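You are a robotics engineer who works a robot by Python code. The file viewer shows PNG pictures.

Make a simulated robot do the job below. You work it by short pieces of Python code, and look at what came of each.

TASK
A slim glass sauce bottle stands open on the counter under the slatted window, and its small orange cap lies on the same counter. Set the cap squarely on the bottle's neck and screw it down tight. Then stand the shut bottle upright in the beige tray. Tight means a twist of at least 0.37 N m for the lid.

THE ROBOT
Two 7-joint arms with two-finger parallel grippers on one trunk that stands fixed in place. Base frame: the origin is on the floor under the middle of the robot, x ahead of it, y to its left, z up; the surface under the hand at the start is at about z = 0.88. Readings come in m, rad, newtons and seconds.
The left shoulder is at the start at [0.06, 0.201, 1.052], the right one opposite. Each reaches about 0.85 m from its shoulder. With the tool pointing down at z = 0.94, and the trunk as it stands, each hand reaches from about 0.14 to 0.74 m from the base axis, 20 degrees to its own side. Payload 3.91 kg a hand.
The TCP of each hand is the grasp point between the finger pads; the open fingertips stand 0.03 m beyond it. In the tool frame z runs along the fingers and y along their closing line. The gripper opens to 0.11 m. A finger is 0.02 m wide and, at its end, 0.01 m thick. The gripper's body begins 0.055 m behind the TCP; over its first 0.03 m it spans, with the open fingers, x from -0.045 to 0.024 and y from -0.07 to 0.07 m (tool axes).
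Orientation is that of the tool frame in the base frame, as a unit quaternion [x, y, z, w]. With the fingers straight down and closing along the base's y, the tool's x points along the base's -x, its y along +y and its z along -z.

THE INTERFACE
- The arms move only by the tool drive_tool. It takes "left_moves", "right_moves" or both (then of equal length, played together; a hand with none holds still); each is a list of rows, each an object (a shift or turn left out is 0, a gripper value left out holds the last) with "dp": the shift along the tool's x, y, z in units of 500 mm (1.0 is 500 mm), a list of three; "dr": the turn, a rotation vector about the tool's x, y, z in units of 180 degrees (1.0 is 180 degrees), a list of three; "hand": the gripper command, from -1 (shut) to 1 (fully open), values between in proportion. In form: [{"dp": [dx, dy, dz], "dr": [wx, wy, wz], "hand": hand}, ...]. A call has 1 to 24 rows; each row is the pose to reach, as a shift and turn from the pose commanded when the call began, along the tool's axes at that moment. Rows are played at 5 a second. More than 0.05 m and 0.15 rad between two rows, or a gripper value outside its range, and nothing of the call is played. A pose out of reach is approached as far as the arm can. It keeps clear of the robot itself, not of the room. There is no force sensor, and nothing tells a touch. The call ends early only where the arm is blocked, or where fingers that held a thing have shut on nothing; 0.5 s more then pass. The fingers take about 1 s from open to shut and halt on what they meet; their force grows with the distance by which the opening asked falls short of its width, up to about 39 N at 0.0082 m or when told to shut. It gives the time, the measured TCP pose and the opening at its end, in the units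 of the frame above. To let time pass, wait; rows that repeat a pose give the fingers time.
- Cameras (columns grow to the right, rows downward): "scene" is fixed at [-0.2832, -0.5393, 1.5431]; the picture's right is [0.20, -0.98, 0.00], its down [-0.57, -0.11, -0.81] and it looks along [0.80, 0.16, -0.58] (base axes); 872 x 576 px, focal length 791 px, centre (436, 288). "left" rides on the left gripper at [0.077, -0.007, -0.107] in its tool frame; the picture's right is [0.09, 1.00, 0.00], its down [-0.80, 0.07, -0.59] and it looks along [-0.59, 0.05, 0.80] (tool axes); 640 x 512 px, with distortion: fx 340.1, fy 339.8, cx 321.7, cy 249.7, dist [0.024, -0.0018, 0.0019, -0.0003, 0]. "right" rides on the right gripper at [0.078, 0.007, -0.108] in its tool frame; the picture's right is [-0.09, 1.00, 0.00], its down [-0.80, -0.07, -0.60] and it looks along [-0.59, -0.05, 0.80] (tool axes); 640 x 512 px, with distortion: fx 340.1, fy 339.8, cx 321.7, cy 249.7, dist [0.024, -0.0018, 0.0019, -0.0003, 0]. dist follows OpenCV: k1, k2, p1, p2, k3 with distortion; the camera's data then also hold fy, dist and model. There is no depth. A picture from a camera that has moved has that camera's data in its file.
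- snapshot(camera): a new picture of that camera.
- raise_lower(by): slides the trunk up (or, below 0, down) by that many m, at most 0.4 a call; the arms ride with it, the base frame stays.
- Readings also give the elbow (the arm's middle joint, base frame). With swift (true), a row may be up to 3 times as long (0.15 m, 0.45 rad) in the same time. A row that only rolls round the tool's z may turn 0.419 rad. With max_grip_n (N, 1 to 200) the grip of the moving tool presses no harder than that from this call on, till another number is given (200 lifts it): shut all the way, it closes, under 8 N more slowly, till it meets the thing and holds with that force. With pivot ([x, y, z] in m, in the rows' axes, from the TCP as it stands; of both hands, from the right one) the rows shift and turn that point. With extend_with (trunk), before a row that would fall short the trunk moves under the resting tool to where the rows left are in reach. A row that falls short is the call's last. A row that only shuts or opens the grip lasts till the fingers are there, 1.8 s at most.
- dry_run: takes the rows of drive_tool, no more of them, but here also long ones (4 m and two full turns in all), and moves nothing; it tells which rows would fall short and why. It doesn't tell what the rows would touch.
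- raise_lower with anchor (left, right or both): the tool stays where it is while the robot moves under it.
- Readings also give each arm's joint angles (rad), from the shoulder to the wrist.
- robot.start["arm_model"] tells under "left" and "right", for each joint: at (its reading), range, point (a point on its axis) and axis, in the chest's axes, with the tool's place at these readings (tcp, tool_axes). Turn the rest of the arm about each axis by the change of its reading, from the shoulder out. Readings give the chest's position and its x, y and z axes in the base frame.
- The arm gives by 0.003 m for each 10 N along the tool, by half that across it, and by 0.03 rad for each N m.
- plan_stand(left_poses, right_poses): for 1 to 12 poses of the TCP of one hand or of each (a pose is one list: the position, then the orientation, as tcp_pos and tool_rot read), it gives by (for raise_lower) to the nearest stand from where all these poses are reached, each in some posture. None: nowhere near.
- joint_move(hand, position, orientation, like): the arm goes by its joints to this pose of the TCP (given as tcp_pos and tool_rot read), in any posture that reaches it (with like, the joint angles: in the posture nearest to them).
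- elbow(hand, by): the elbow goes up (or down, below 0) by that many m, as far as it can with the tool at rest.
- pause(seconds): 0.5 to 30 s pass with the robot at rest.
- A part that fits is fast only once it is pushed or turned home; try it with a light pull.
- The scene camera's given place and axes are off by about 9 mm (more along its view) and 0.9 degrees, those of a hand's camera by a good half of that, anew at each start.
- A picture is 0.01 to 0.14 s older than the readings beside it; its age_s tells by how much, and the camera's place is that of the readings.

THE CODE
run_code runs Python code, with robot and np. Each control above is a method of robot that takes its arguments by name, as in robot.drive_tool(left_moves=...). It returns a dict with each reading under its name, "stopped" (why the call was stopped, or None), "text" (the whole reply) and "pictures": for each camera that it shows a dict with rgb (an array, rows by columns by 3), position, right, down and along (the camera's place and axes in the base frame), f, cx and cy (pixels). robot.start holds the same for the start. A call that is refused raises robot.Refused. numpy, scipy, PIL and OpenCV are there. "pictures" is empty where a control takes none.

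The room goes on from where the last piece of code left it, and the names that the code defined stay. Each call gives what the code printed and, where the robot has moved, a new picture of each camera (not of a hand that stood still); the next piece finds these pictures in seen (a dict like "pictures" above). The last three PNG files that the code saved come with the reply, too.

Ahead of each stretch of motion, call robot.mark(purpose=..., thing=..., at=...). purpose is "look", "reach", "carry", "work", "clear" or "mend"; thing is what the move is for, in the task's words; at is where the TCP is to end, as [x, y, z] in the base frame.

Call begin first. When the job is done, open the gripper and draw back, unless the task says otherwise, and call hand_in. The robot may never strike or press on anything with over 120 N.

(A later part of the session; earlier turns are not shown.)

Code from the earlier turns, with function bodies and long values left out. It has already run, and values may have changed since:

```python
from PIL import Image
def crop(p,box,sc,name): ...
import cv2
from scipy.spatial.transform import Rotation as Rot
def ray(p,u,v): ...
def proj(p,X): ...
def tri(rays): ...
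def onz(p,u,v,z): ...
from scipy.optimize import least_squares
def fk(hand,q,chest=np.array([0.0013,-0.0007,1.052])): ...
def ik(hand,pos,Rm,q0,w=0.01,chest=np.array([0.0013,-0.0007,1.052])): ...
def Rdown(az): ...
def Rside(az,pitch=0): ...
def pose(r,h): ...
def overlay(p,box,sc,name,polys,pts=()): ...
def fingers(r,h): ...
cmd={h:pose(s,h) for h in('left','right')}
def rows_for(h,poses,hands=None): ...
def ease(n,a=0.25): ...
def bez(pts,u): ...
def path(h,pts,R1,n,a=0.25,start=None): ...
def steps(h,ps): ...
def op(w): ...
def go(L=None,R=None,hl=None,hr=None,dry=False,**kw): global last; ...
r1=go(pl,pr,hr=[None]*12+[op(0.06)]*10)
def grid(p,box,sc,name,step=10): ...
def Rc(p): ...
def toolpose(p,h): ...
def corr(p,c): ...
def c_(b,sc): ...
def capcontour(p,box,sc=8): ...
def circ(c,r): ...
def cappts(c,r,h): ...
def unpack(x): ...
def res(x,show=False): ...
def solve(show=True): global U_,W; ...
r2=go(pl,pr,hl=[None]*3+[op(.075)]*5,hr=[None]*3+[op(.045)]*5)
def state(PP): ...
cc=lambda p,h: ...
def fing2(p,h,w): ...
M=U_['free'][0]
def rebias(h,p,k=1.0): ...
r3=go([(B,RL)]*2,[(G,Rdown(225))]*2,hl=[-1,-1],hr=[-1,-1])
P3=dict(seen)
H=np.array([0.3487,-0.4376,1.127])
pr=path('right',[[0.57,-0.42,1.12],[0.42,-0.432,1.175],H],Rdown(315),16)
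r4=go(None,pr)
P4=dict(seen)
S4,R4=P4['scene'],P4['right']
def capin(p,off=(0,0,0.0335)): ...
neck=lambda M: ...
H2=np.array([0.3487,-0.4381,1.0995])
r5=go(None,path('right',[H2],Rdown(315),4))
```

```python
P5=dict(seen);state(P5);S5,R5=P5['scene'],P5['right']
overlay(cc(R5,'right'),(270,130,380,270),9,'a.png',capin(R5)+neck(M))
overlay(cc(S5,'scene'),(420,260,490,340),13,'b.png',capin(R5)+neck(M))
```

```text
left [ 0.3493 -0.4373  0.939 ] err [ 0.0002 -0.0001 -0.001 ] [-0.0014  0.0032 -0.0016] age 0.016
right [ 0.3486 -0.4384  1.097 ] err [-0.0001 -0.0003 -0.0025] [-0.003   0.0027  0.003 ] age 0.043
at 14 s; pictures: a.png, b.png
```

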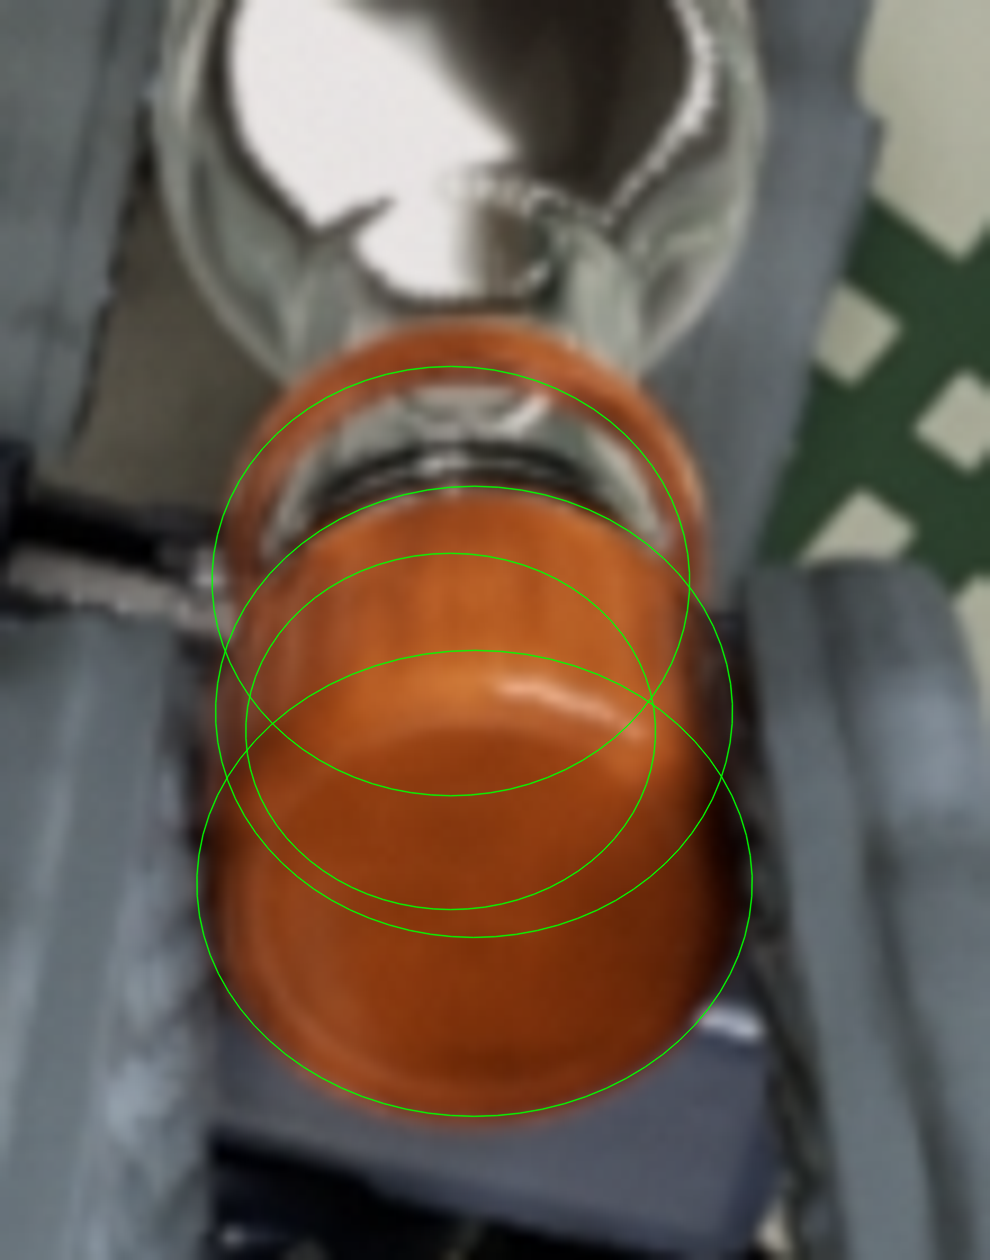

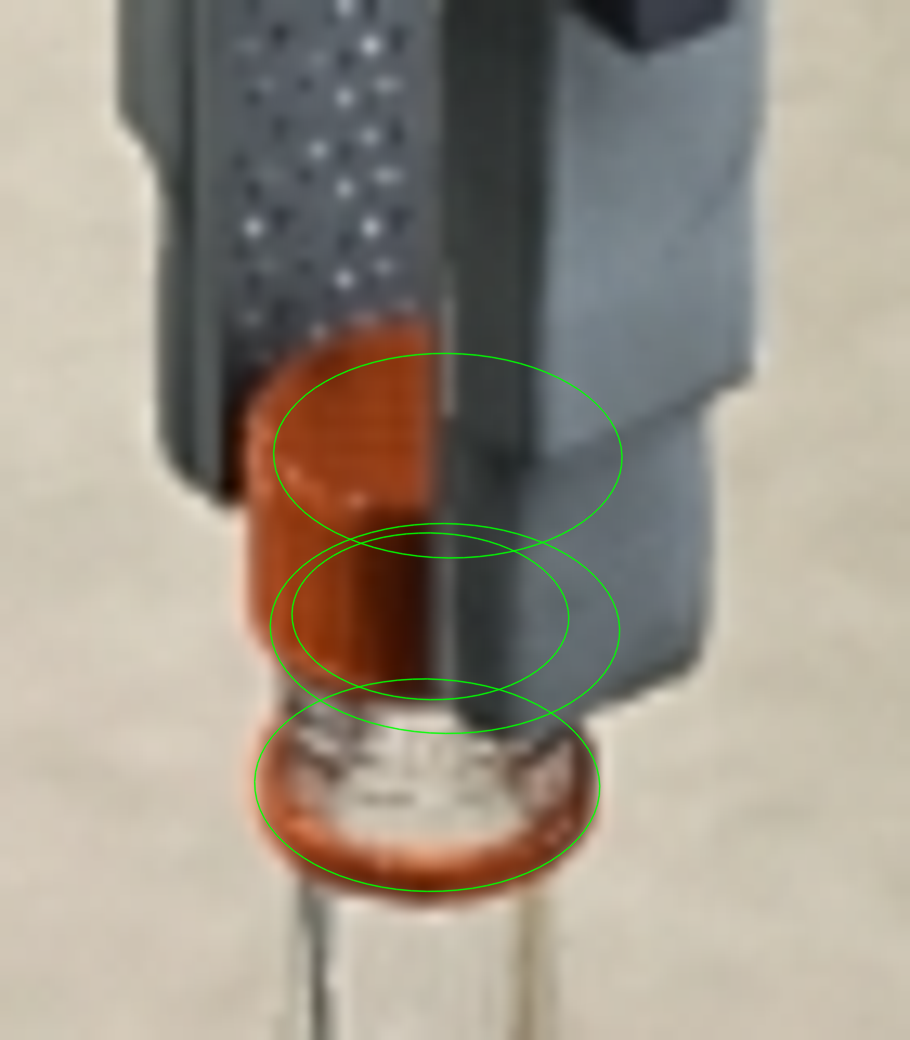

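```python
def fkp(r,h):
    ca=np.array(r['chest axes']).T;t,R,_=fk(h,r[h+'_joint angles'],np.zeros(3));return ca@t+r['chest position'],ca@R
for r in (r1,r2,r3,r4,r5): print(fkp(r,'right')[0],r['right_tcp_pos'])
cmd['right']=(np.array([0.3482,-0.4371,1.100]),Rot.from_rotvec([-.0015,.0025,0]).as_matrix()@Rdown(315))
N=np.array([0.3493,-0.4374,0])
ps=[(N+[0,0,z],Rdown(315)) for z in(1.099,1.096,1.093,1.090)]
robot.mark(purpose='carry',thing='orange cap',at=ps[-1][0].tolist())
r6=go(None,ps);print(fkp(r6,'right')[0])
def look():
    PP={k:robot.snapshot(camera=k)['pictures'][k] for k in('scene','right')}
    a=Image.fromarray(PP['right']['rgb']).crop((270,150,380,270)).resize((880,960),Image.BICUBIC)
    b=Image.fromarray(PP['scene']['rgb']).crop((420,266,490,340)).resize((910,962),Image.BICUBIC)
    im=Image.new('RGB',(1790,962));im.paste(a,(0,0));im.paste(b,(880,0));im.save('a.png');return PP
P6=look()
```

```text
[ 0.5725 -0.4155  0.978 ] [0.5735, -0.4172, 0.9779]
[ 0.5676 -0.4196  0.9146] [0.5677, -0.4207, 0.9145]
[ 0.569  -0.4191  0.9146] [0.5703, -0.4201, 0.914]
[ 0.3463 -0.4364  1.1283] [0.3504, -0.4388, 1.1261]
[ 0.3474 -0.437   1.0979] [0.3503, -0.4384, 1.0963]
time: 15.2
left_tcp_pos: [0.3494, -0.4355, 0.9391]
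left_tool_rot: [0.655, -0.417, 0.53, 0.341]
left_opening: 0.0452
left_joint angles: [-0.428, 1.841, 1.173, 1.375, 0.099, -0.735, 1.494]
left_elbow: [0.3569, 0.0441, 1.0141]
right_tcp_pos: [0.3509, -0.4378, 1.0876]
right_tool_rot: [0.924, -0.382, -0.001, 0.002]
right_opening: 0.0263
right_joint angles: [0.906, 0.031, 0.482, 1.641, -0.346, 1.335, -2.726]
right_elbow: [0.0651, -0.3255, 1.3681]
right joints allow a turn about the tool's z of: [5.585, -0.175]
trunk travel left (down, up): [-0.496, 0.094]
chest position: [0.0008, -0.0016, 1.0515]
chest axes: [[1.0, 0.0, -0.0015], [0.0, 1.0, 0.0018], [0.0015, -0.0018, 1.0]]
stopped None []
right err [ 0.0016 -0.0004 -0.0024] [-0.0029  0.0034  0.0014]
[ 0.3493 -0.4356  1.0885]
at 15 s; pictures: scene, right, a.png
```

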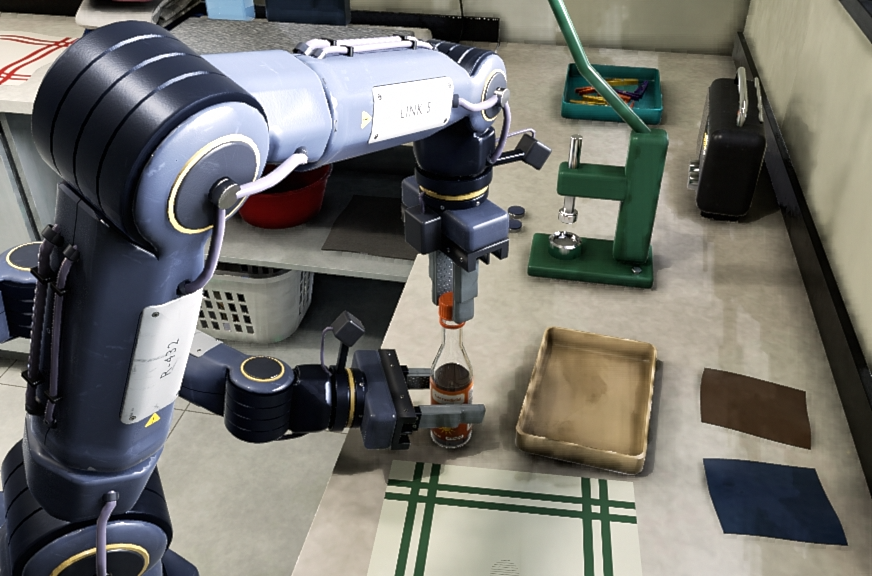

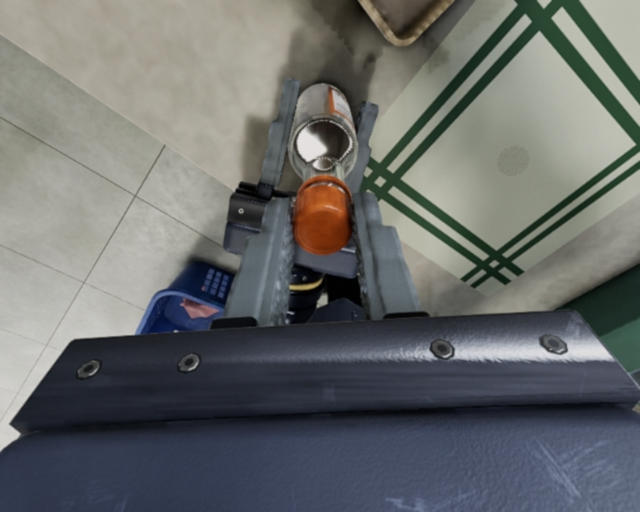

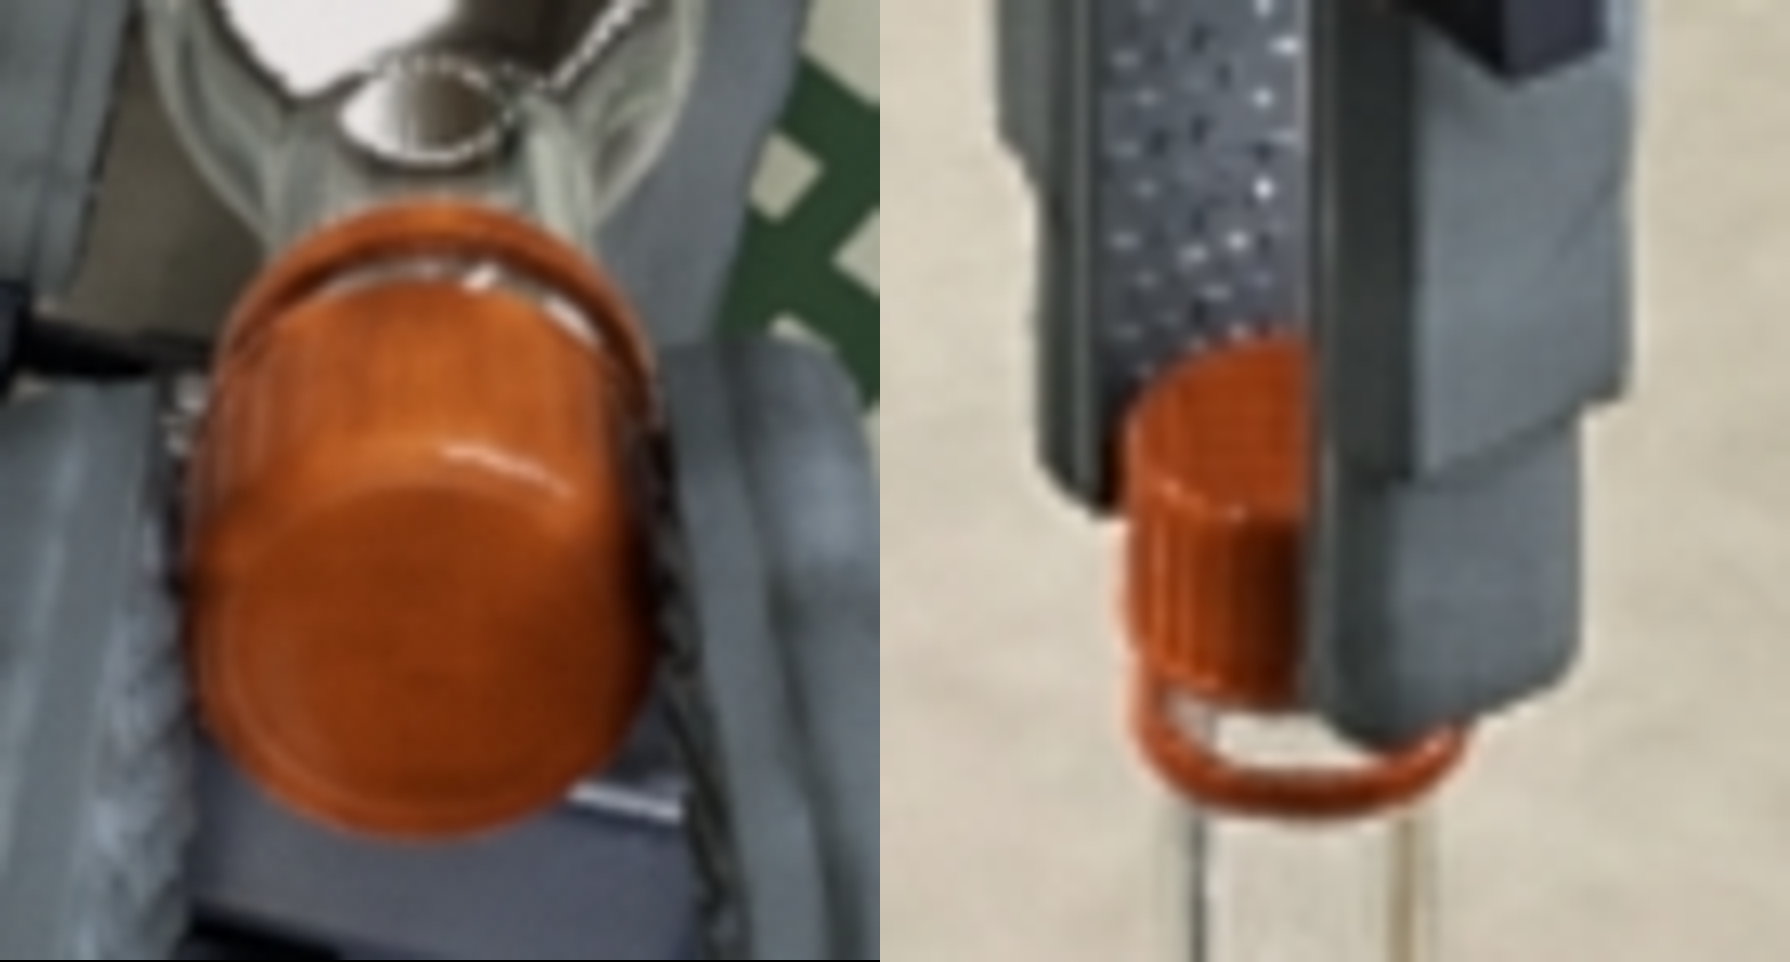

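```python
N=np.array([0.3492,-0.4379,0])
ps=[(N+[0,0,z],Rdown(315)) for z in(1.088,1.0865)]
robot.mark(purpose='work',thing='orange cap',at=ps[-1][0].tolist())
r7=go(None,ps);print(fkp(r7,'right')[0]);P7=look()
```

```text
time: 15.8
left_tcp_pos: [0.3496, -0.4355, 0.9391]
left_tool_rot: [0.656, -0.417, 0.529, 0.34]
left_opening: 0.0452
left_joint angles: [-0.428, 1.84, 1.173, 1.375, 0.106, -0.735, 1.492]
left_elbow: [0.3558, 0.0431, 1.0148]
right_tcp_pos: [0.3508, -0.4377, 1.0834]
right_tool_rot: [0.924, -0.382, -0.001, 0.002]
right_opening: 0.0263
right_joint angles: [0.908, 0.031, 0.478, 1.648, -0.347, 1.325, -2.728]
right_elbow: [0.0651, -0.3255, 1.3681]
right joints allow a turn about the tool's z of: [5.585, -0.175]
trunk travel left (down, up): [-0.496, 0.094]
chest position: [0.0008, -0.0017, 1.0516]
chest axes: [[1.0, 0.0, -0.0016], [0.0, 1.0, 0.0018], [0.0016, -0.0018, 1.0]]
stopped None []
right err [ 0.0016  0.0002 -0.0031] [-0.0029  0.0034  0.0014]
[ 0.3485 -0.4368  1.086 ]
at 16 s; pictures: scene, a.png
```

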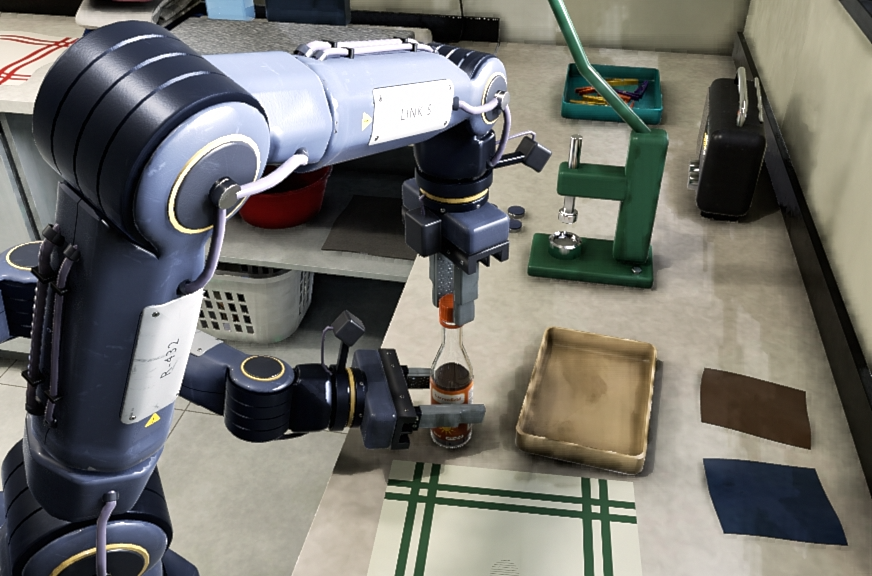

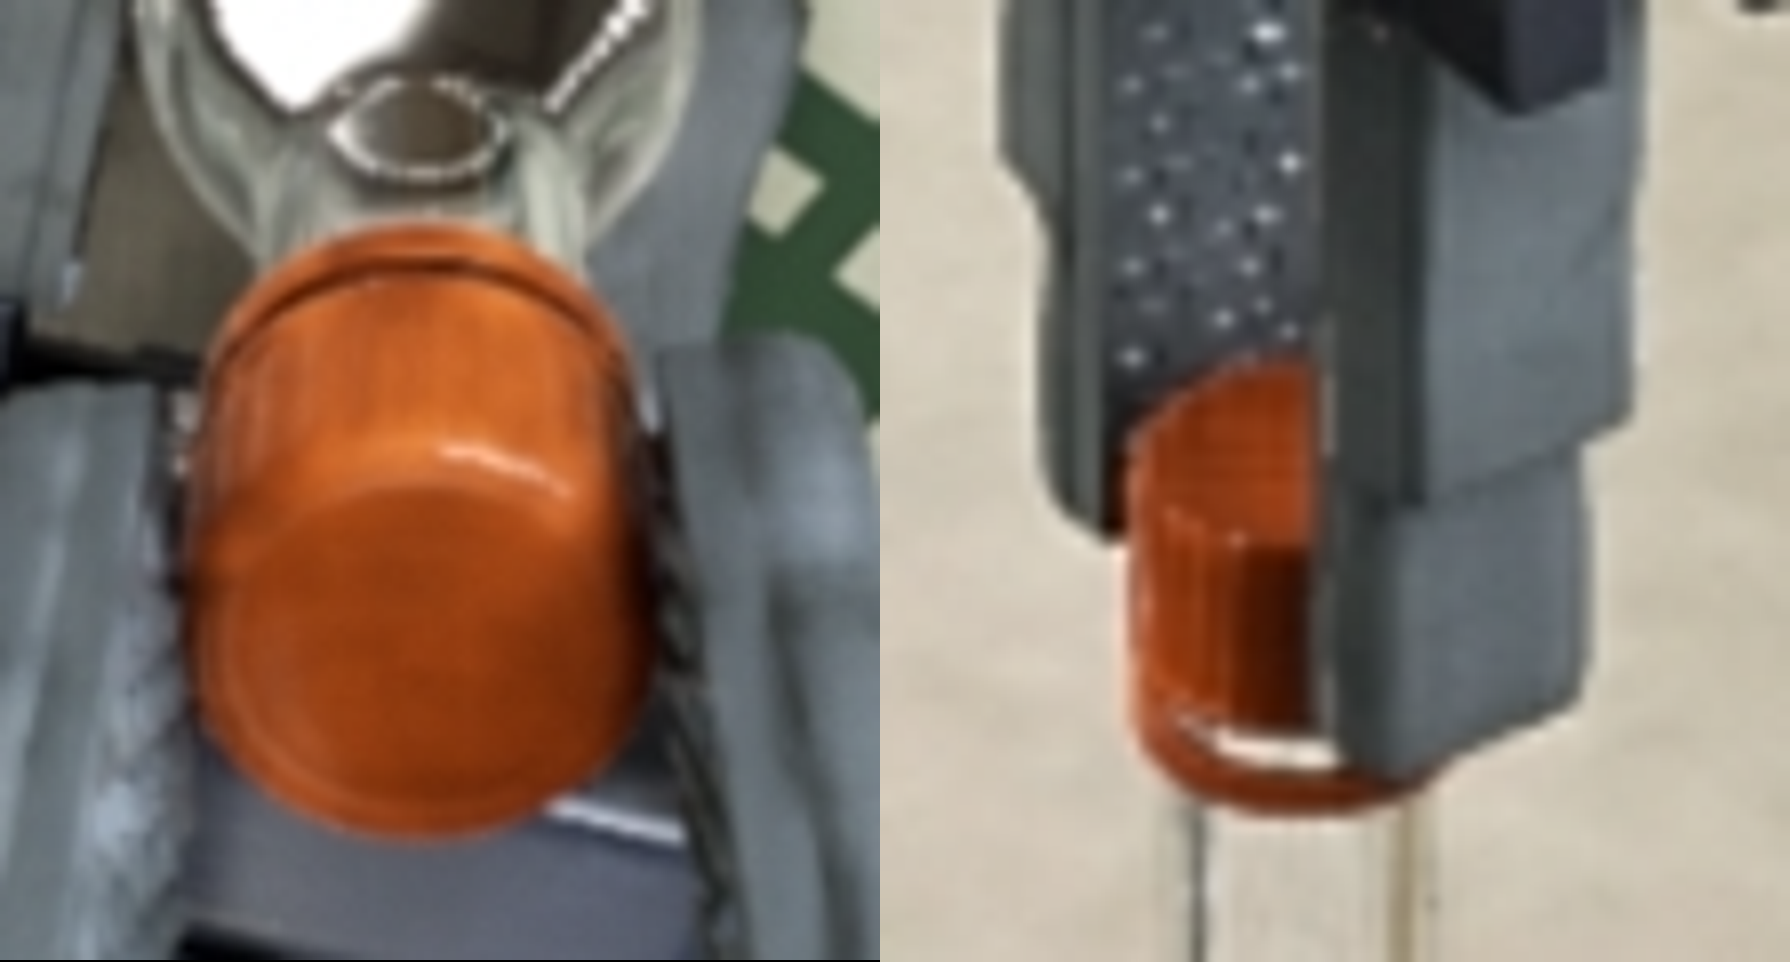

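```python
def gray(p): return cv2.cvtColor(p['rgb'],cv2.COLOR_RGB2GRAY).astype(np.float32)
def track(pa,pb,box,init=(0,0)):
    A=gray(pa)[box[1]:box[3],box[0]:box[2]];w=np.array([[1,0,box[0]+init[0]],[0,1,box[1]+init[1]]],np.float32)
    c,w=cv2.findTransformECC(A,gray(pb),w,cv2.MOTION_TRANSLATION,(3,200,1e-6),None,3);return w[:,2]-box[:2],c
box=(428,245,482,300)
k=np.diff(proj(W['S'],[[.349,-.437,1.11],[.349,-.437,1.109]]),axis=0)[0];print('px/mm',k)
for n,p,i in(('4',S4,-25),('6',P6['scene'],7),('7',P7['scene'],10)):
    d,c=track(S5,p,box,(0,i));print(n,d,c,d[1]/k[1])
for p in(S4,P6['scene'],P7['scene']): print('bottle',track(S5,p,(430,332,476,400)))
# hand camera pose from the mat
def matpose(p,guess,ref=None,show=False):
    g=gray(p);uv=proj(guess,MAT);ok=(uv[:,0]>12)&(uv[:,0]<628)&(uv[:,1]>12)&(uv[:,1]<295)
    c=cv2.cornerSubPix(g,(uv[ok]-.5).astype(np.float32).reshape(-1,1,2),(3,3),(-1,-1),(3,50,.001))[:,0]+.5
    r=least_squares(lambda x:(proj(corr(guess,x),MAT[ok])-c).ravel(),np.zeros(6),loss='soft_l1',f_scale=.3)
    return corr(guess,r.x),np.sqrt(np.mean(r.fun**2))
mask=np.zeros((512,640),np.uint8);cv2.fillPoly(mask,[np.array([(372,160),(505,10),(560,10),(630,100),(630,175),(490,285),(400,205)])],255)
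cs=cv2.goodFeaturesToTrack(gray(R5),60,.08,4,mask=mask);cs=cv2.cornerSubPix(gray(R5),cs,(3,3),(-1,-1),(3,50,.001))[:,0]+.5
MAT=np.array([onz(cc(R5,'right'),*c,.8816) for c in cs]);print(len(MAT))
for p in(R4,R5,P6['right'],P7['right']):
    q,e=matpose(p,cc(p,'right'));q,e=matpose(p,q);t,R=toolpose(corr(q,-U_['C']['right']),'right');print(t,Rot.from_matrix(R@Rdown(315).T).as_rotvec(),e)
```

```text
px/mm [-0.0158  0.85  ]
4 [ -0.4344 -25.7415] 0.9031980147016293 -30.282418571335118
6 [-0.2473  7.7186] 0.979260228456488 9.080211018440574
7 [0.3123 9.8251] 0.9727433415938297 11.558332608029474
bottle (array([ 0.0898, -0.0002]), 0.9988820643891196)
bottle (array([-0.0714, -0.0678]), 0.998157494438117)
bottle (array([-0.1276, -0.4689]), 0.9902692465784486)
24
[ 0.3473 -0.4379  1.127 ] [-0.0046  0.0012  0.0042] 0.11900832755277779
[ 0.3486 -0.4384  1.097 ] [-0.003   0.0027  0.003 ] 0.00011349675613660328
[ 0.3498 -0.4382  1.0876] [-0.0018  0.0005  0.0031] 0.11914310632404924
[ 0.3499 -0.4387  1.0851] [-0.0029 -0.0009  0.0035] 0.08641053816512057
at 16 s; pictures: none, as the robot has not moved
```

```python
AX=N+Rdown(315)@np.array([-.0004,0,0])
def sp(az,z): return (AX-Rdown(az)@np.array([-.0004,0,0])+[0,0,z],Rdown(az))
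ps=[sp(315-170*u,1.086-0.0018*u) for u in ease(12,.2)]
robot.mark(purpose='work',thing='orange cap',at=ps[-1][0].tolist())
r8=go(None,ps);print(fkp(r8,'right')[0]);P8=look()
```

```text
time: 18.6
left_tcp_pos: [0.3496, -0.4356, 0.9391]
left_tool_rot: [0.655, -0.418, 0.528, 0.342]
left_opening: 0.0452
left_joint angles: [-0.428, 1.84, 1.173, 1.374, 0.106, -0.733, 1.491]
left_elbow: [0.3562, 0.0453, 1.0147]
right_tcp_pos: [0.3502, -0.4376, 1.0827]
right_tool_rot: [0.303, 0.953, 0.001, -0.002]
right_opening: 0.0263
right_joint angles: [0.77, 0.035, 0.333, 1.648, -0.337, 1.325, 0.237]
right_elbow: [0.0677, -0.3253, 1.3652]
right joints allow a turn about the tool's z of: [2.618, -3.142]
trunk travel left (down, up): [-0.496, 0.094]
chest position: [0.0006, -0.0016, 1.0515]
chest axes: [[1.0, 0.0, -0.0013], [0.0, 1.0, 0.0017], [0.0013, -0.0017, 1.0]]
stopped None []
right err [ 0.0016 -0.0002 -0.0015] [ 0.0031  0.0032 -0.0048]
[ 0.3483 -0.4363  1.0837]
at 19 s; pictures: scene, right, a.png
```

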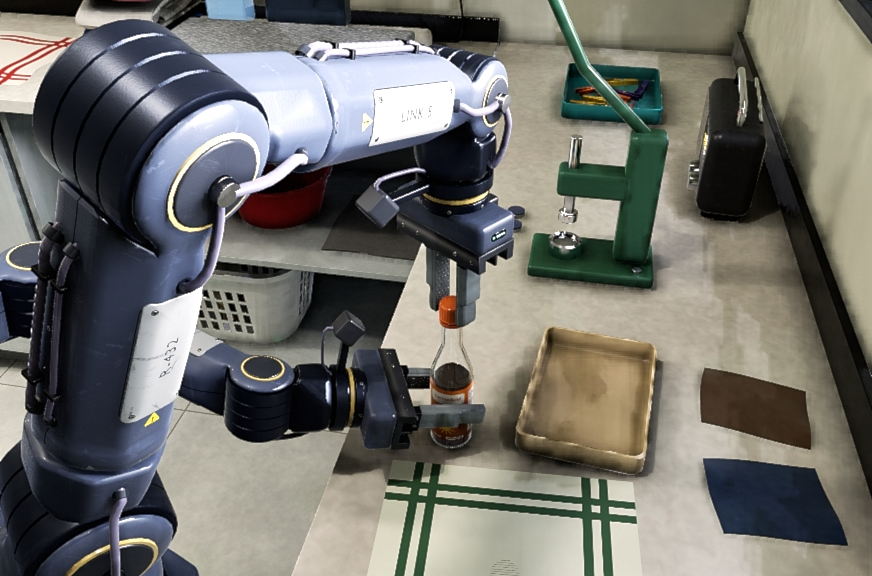

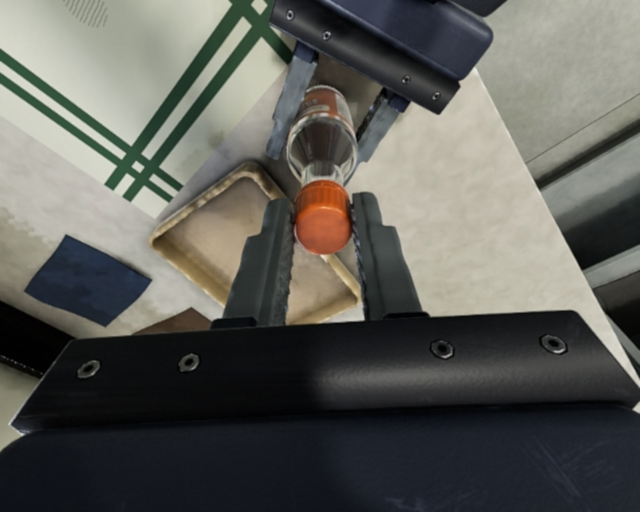

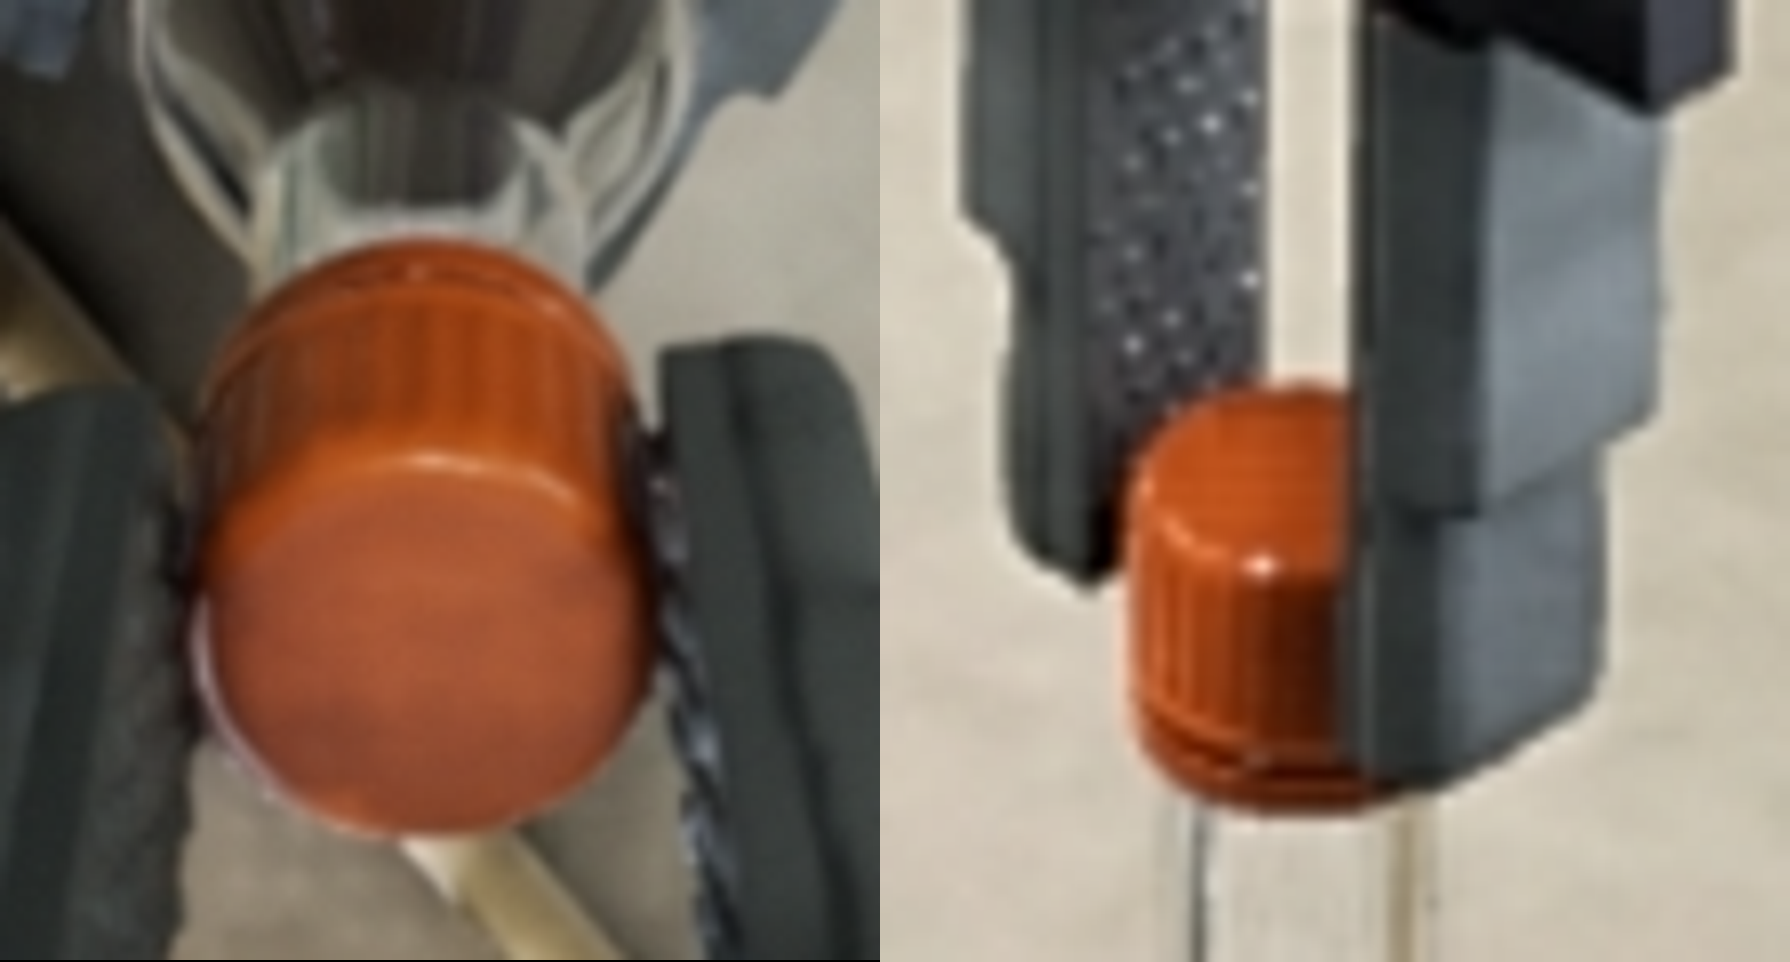

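```python
def lag(r,PP,az):
    f=lambda R:Rot.from_matrix(R@Rdown(az).T).as_rotvec()[2]
    v=np.array([f(pose(r,'right')[1]),f(fkp(r,'right')[1]),f(toolpose(PP['right'],'right')[1])]);print('az',az,'lag',v,v.mean().round(4));return v.mean()
lag(r6,P6,315);lag(r7,P7,315);lag(r8,P8,145)
L8=robot.snapshot(camera='left')['pictures']['left']
ps=[sp(145-100*u,1.0842-0.0011*u) for u in ease(8,.2)]
robot.mark(purpose='work',thing='orange cap',at=ps[-1][0].tolist())
r9=go(None,ps);print(fkp(r9,'right')[0]);P9=look();lag(r9,P9,45)
L9=robot.snapshot(camera='left')['pictures']['left'];print('label',track(L8,L9,(290,245,365,305)))
```

```text
az 315 lag [0.0014 0.0025 0.0033] 0.0024
az 315 lag [0.0014 0.0015 0.0046] 0.0025
az 145 lag [-0.0048 -0.0032 -0.0027] -0.0036
time: 20.6
left_tcp_pos: [0.3493, -0.4356, 0.9391]
left_tool_rot: [0.651, -0.423, 0.526, 0.346]
left_opening: 0.0452
left_joint angles: [-0.421, 1.836, 1.169, 1.375, 0.108, -0.707, 1.487]
left_elbow: [0.3572, 0.0441, 1.0115]
right_tcp_pos: [0.3518, -0.4376, 1.0819]
right_tool_rot: [0.921, 0.389, -0.001, -0.001]
right_opening: 0.0263
right_joint angles: [0.695, 0.035, 0.257, 1.651, -0.337, 1.319, 1.963]
right_elbow: [0.0715, -0.3222, 1.3651]
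right joints allow a turn about the tool's z of: [0.873, -4.887]
trunk travel left (down, up): [-0.496, 0.094]
chest position: [0.0009, -0.0015, 1.0516]
chest axes: [[1.0, 0.0, -0.0016], [0.0, 1.0, 0.0016], [0.0016, -0.0016, 1.0]]
stopped None []
right err [ 0.0026 -0.0003 -0.0012] [0.0011 0.0026 0.0139]
[ 0.349  -0.4359  1.0827]
az 45 lag [0.0139 0.0168 0.0161] 0.0156
label (array([-0.0966, -0.316 ]), 0.993311857679154)
at 21 s; pictures: scene, right, a.png
```

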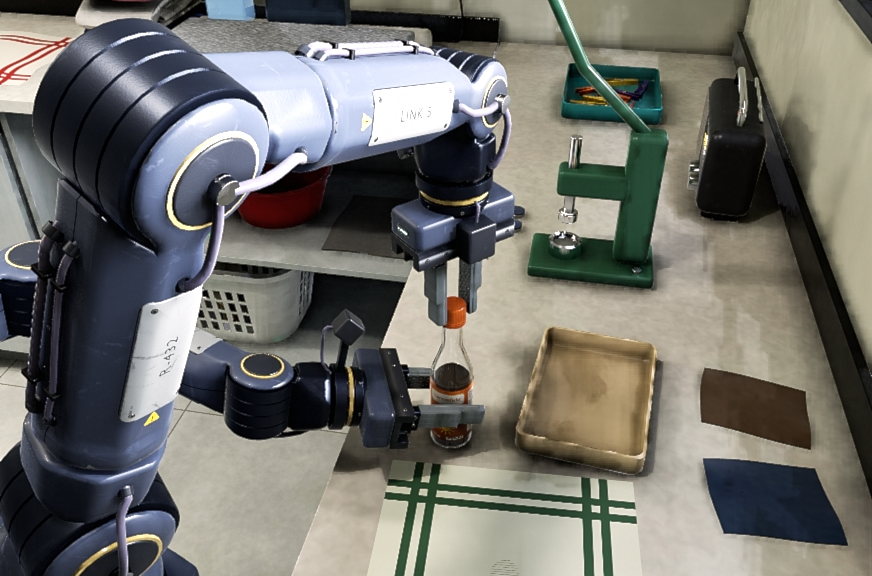

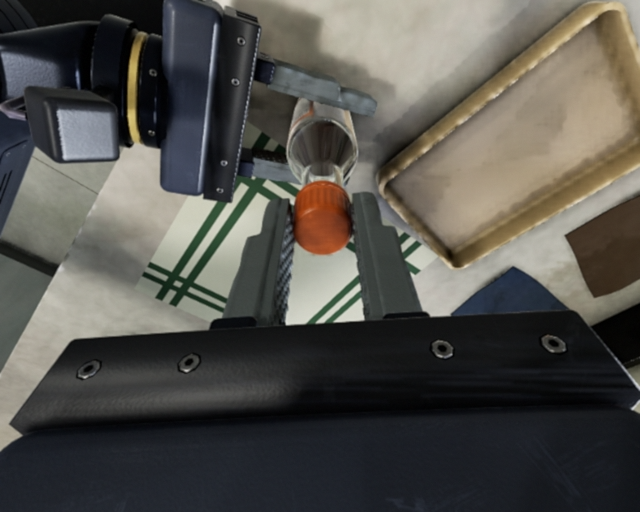

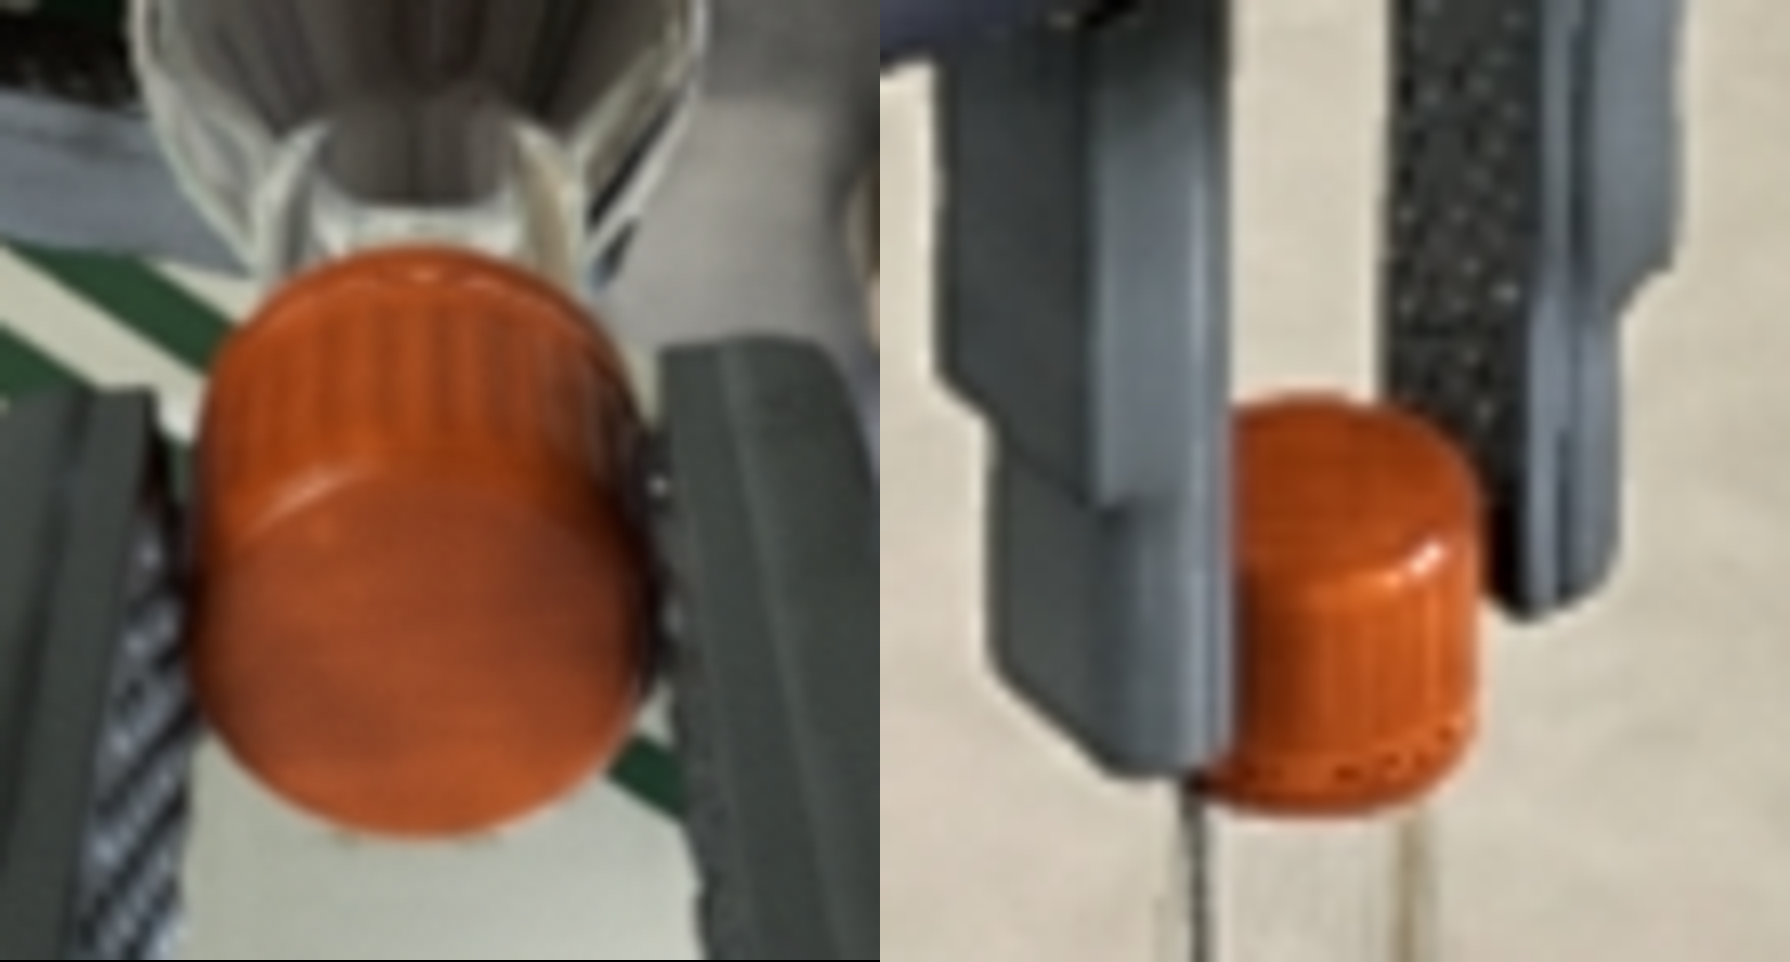

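```python
def llag(r): return [Rot.from_matrix(f(r,'left')[1]@f(r5,'left')[1].T).as_rotvec() for f in(pose,fkp)]
print(llag(r8),llag(r9))
ps=[sp(45-10*u,1.0831) for u in ease(3,.3)]
robot.mark(purpose='work',thing='orange cap',at=ps[-1][0].tolist())
r10=go(None,ps);P10=look();lag(r10,P10,35);print(llag(r10))
L10=robot.snapshot(camera='left')['pictures']['left'];print('label',track(L8,L10,(290,245,365,305)))
for p in(L9,L10):print('bg',track(L8,p,(440,165,540,240)))
```

```text
[array([-0.0019,  0.0034, -0.0067]), array([ 0.0006,  0.0021, -0.0028])] [array([-0.0029,  0.0017, -0.0222]), array([ 0.0003,  0.002 , -0.0224])]
time: 21.5
left_tcp_pos: [0.3493, -0.4358, 0.9392]
left_tool_rot: [0.652, -0.424, 0.526, 0.345]
left_opening: 0.0453
left_joint angles: [-0.422, 1.836, 1.169, 1.374, 0.106, -0.71, 1.487]
left_elbow: [0.3579, 0.0441, 1.0129]
right_tcp_pos: [0.3519, -0.4372, 1.0823]
right_tool_rot: [0.952, 0.307, -0.002, -0.001]
right_opening: 0.0265
right_joint angles: [0.688, 0.037, 0.25, 1.649, -0.339, 1.321, 2.142]
right_elbow: [0.0709, -0.3246, 1.3636]
right joints allow a turn about the tool's z of: [0.873, -5.061]
trunk travel left (down, up): [-0.496, 0.094]
chest position: [0.0008, -0.0016, 1.0516]
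chest axes: [[1.0, 0.0, -0.0016], [0.0, 1.0, 0.0017], [0.0016, -0.0017, 1.0]]
stopped None []
right err [ 0.0027  0.0002 -0.0008] [0.0007 0.0044 0.013 ]
az 35 lag [0.013  0.0127 0.0166] 0.0141
[array([ 0.0002,  0.0013, -0.0216]), array([ 0.0004, -0.0008, -0.0196])]
label (array([-4.021 ,  0.1209]), 0.909356025411404)
bg (array([-4.468 , -2.4508]), 0.9874412999330484)
bg (array([-3.7718, -2.2202]), 0.9877857447709861)
at 22 s; pictures: scene, right, a.png
```

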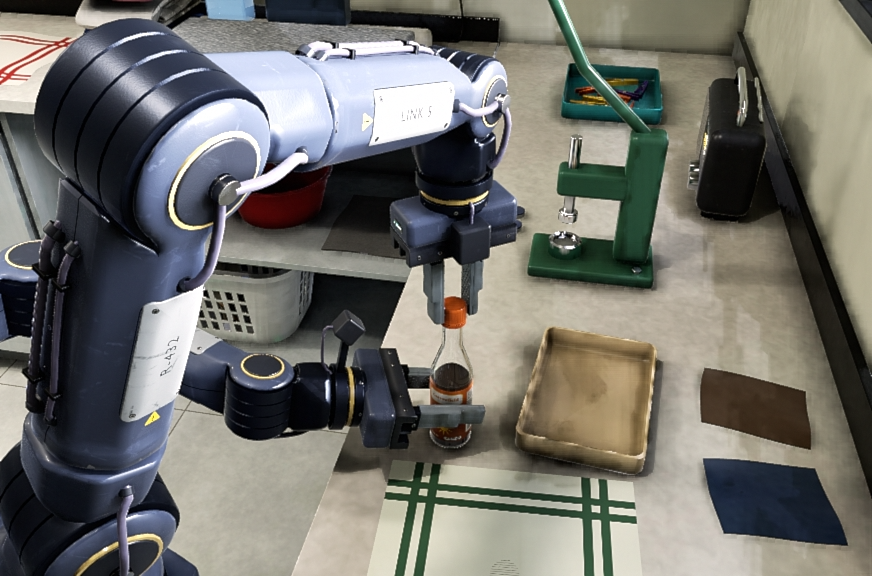

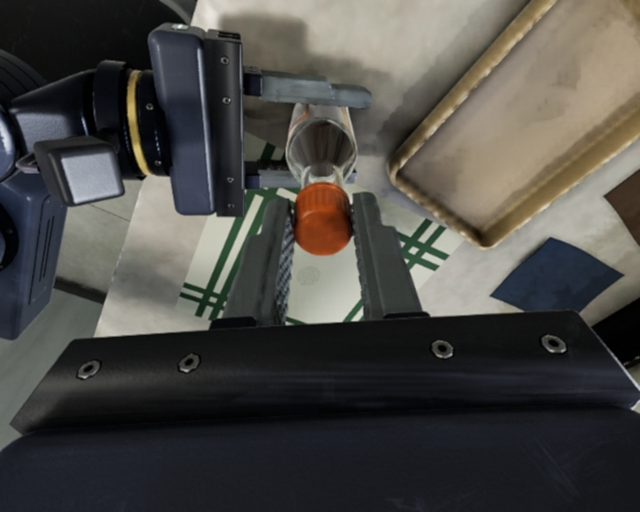

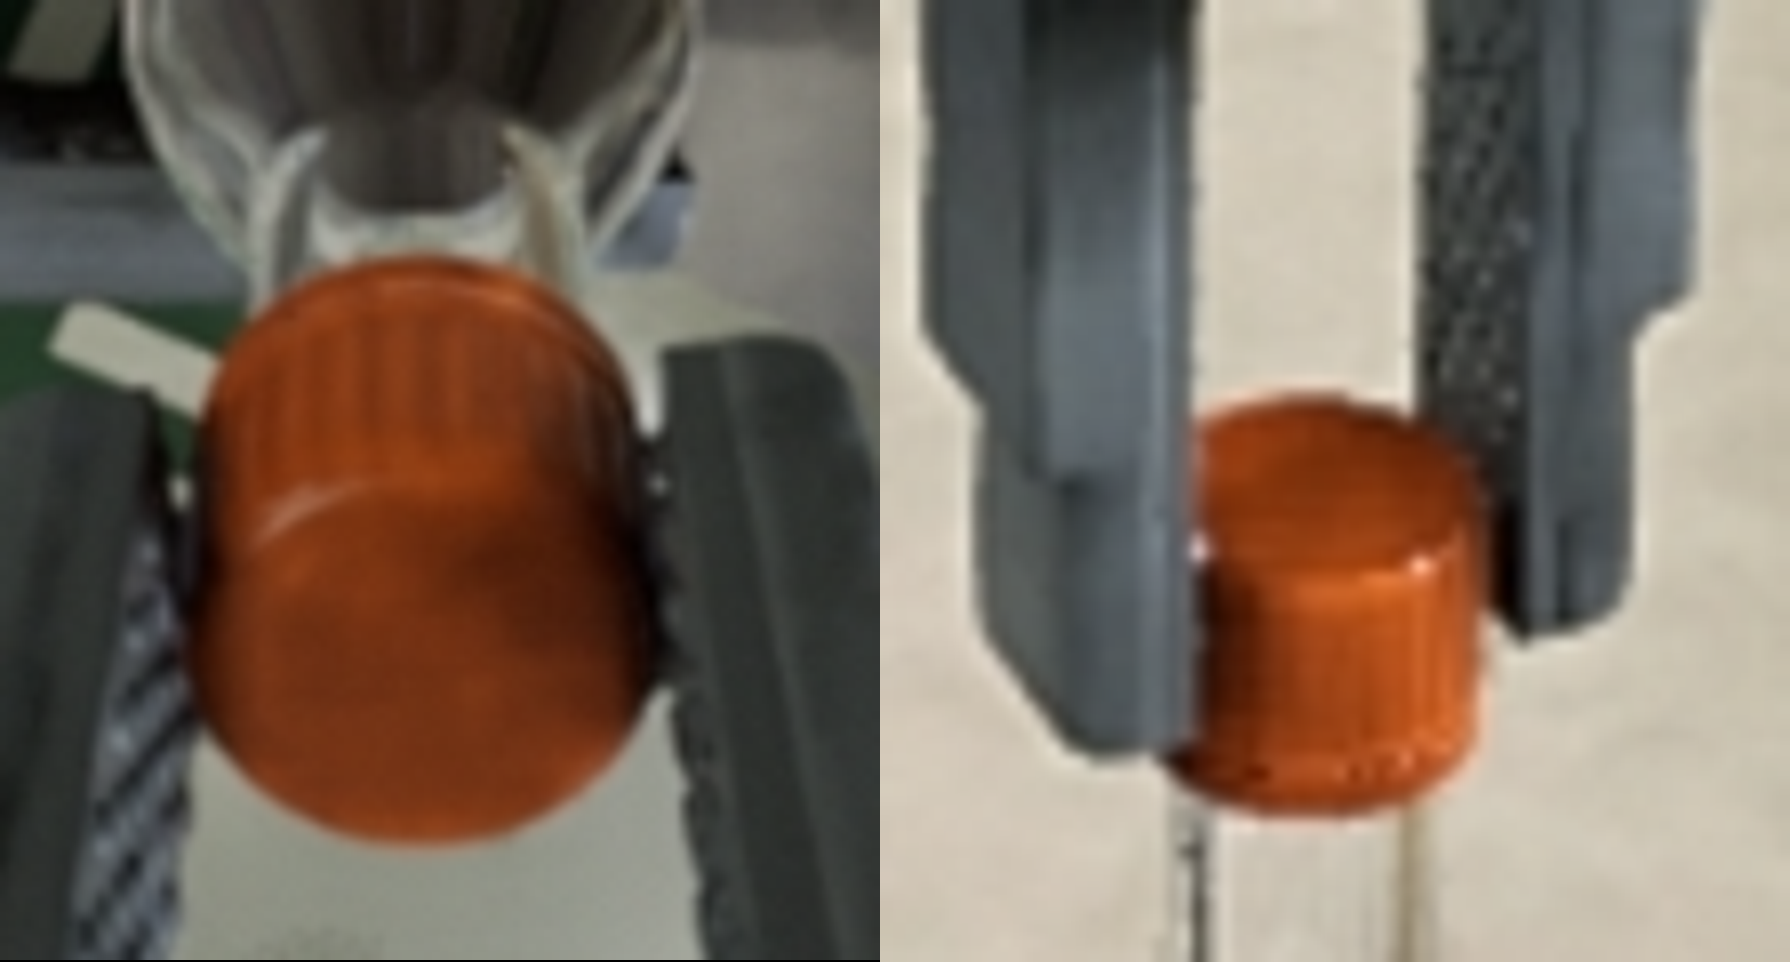

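```python
ims=[Image.fromarray(p['rgb']).crop((255,200,405,320)).resize((600,480),Image.BICUBIC) for p in(P3['left'],L8,L9,L10)]
im=Image.new('RGB',(1200,960));[im.paste(a,(600*(i%2),480*(i//2))) for i,a in enumerate(ims)];im.save('a.png')
def unwrap(p,X):
    uv=(proj(p,X.reshape(-1,3))-.5).reshape(X.shape[:2]+(2,)).astype(np.float32);return cv2.remap(p['rgb'],uv[...,0],uv[...,1],cv2.INTER_CUBIC)
out=[]
for p in(P3['left'],L8,L9,L10):
    q=cc(P3['left'],'left');q=dict(q,rgb=p['rgb'])
    A,Z=np.meshgrid(np.radians(np.linspace(55,175,1201)),np.linspace(.972,.945,200))
    out.append(unwrap(q,np.stack([M[0]+.0236*np.cos(A),M[1]+.0236*np.sin(A),Z],-1)))
Image.fromarray(np.vstack(out)).save('b.png')
out=[]
for p in(R4,P7['right'],P8['right'],P9['right'],P10['right']):
    t,R=toolpose(p,'right');A,Z=np.meshgrid(np.radians(np.linspace(-60,60,1201)),np.linspace(.035,.018,150))
    o=unwrap(cc(p,'right'),np.stack([-.0004+.0135*np.cos(A),.0135*np.sin(A),Z],-1)@R.T+t).astype(np.float32)[...,0]
    o=o-cv2.GaussianBlur(o,(0,1),60);out.append(np.clip(128+o*10,0,255).astype(np.uint8))
Image.fromarray(np.vstack(out)).save('c.png')
```

```text
at 22 s; pictures: a.png, b.png, c.png
```

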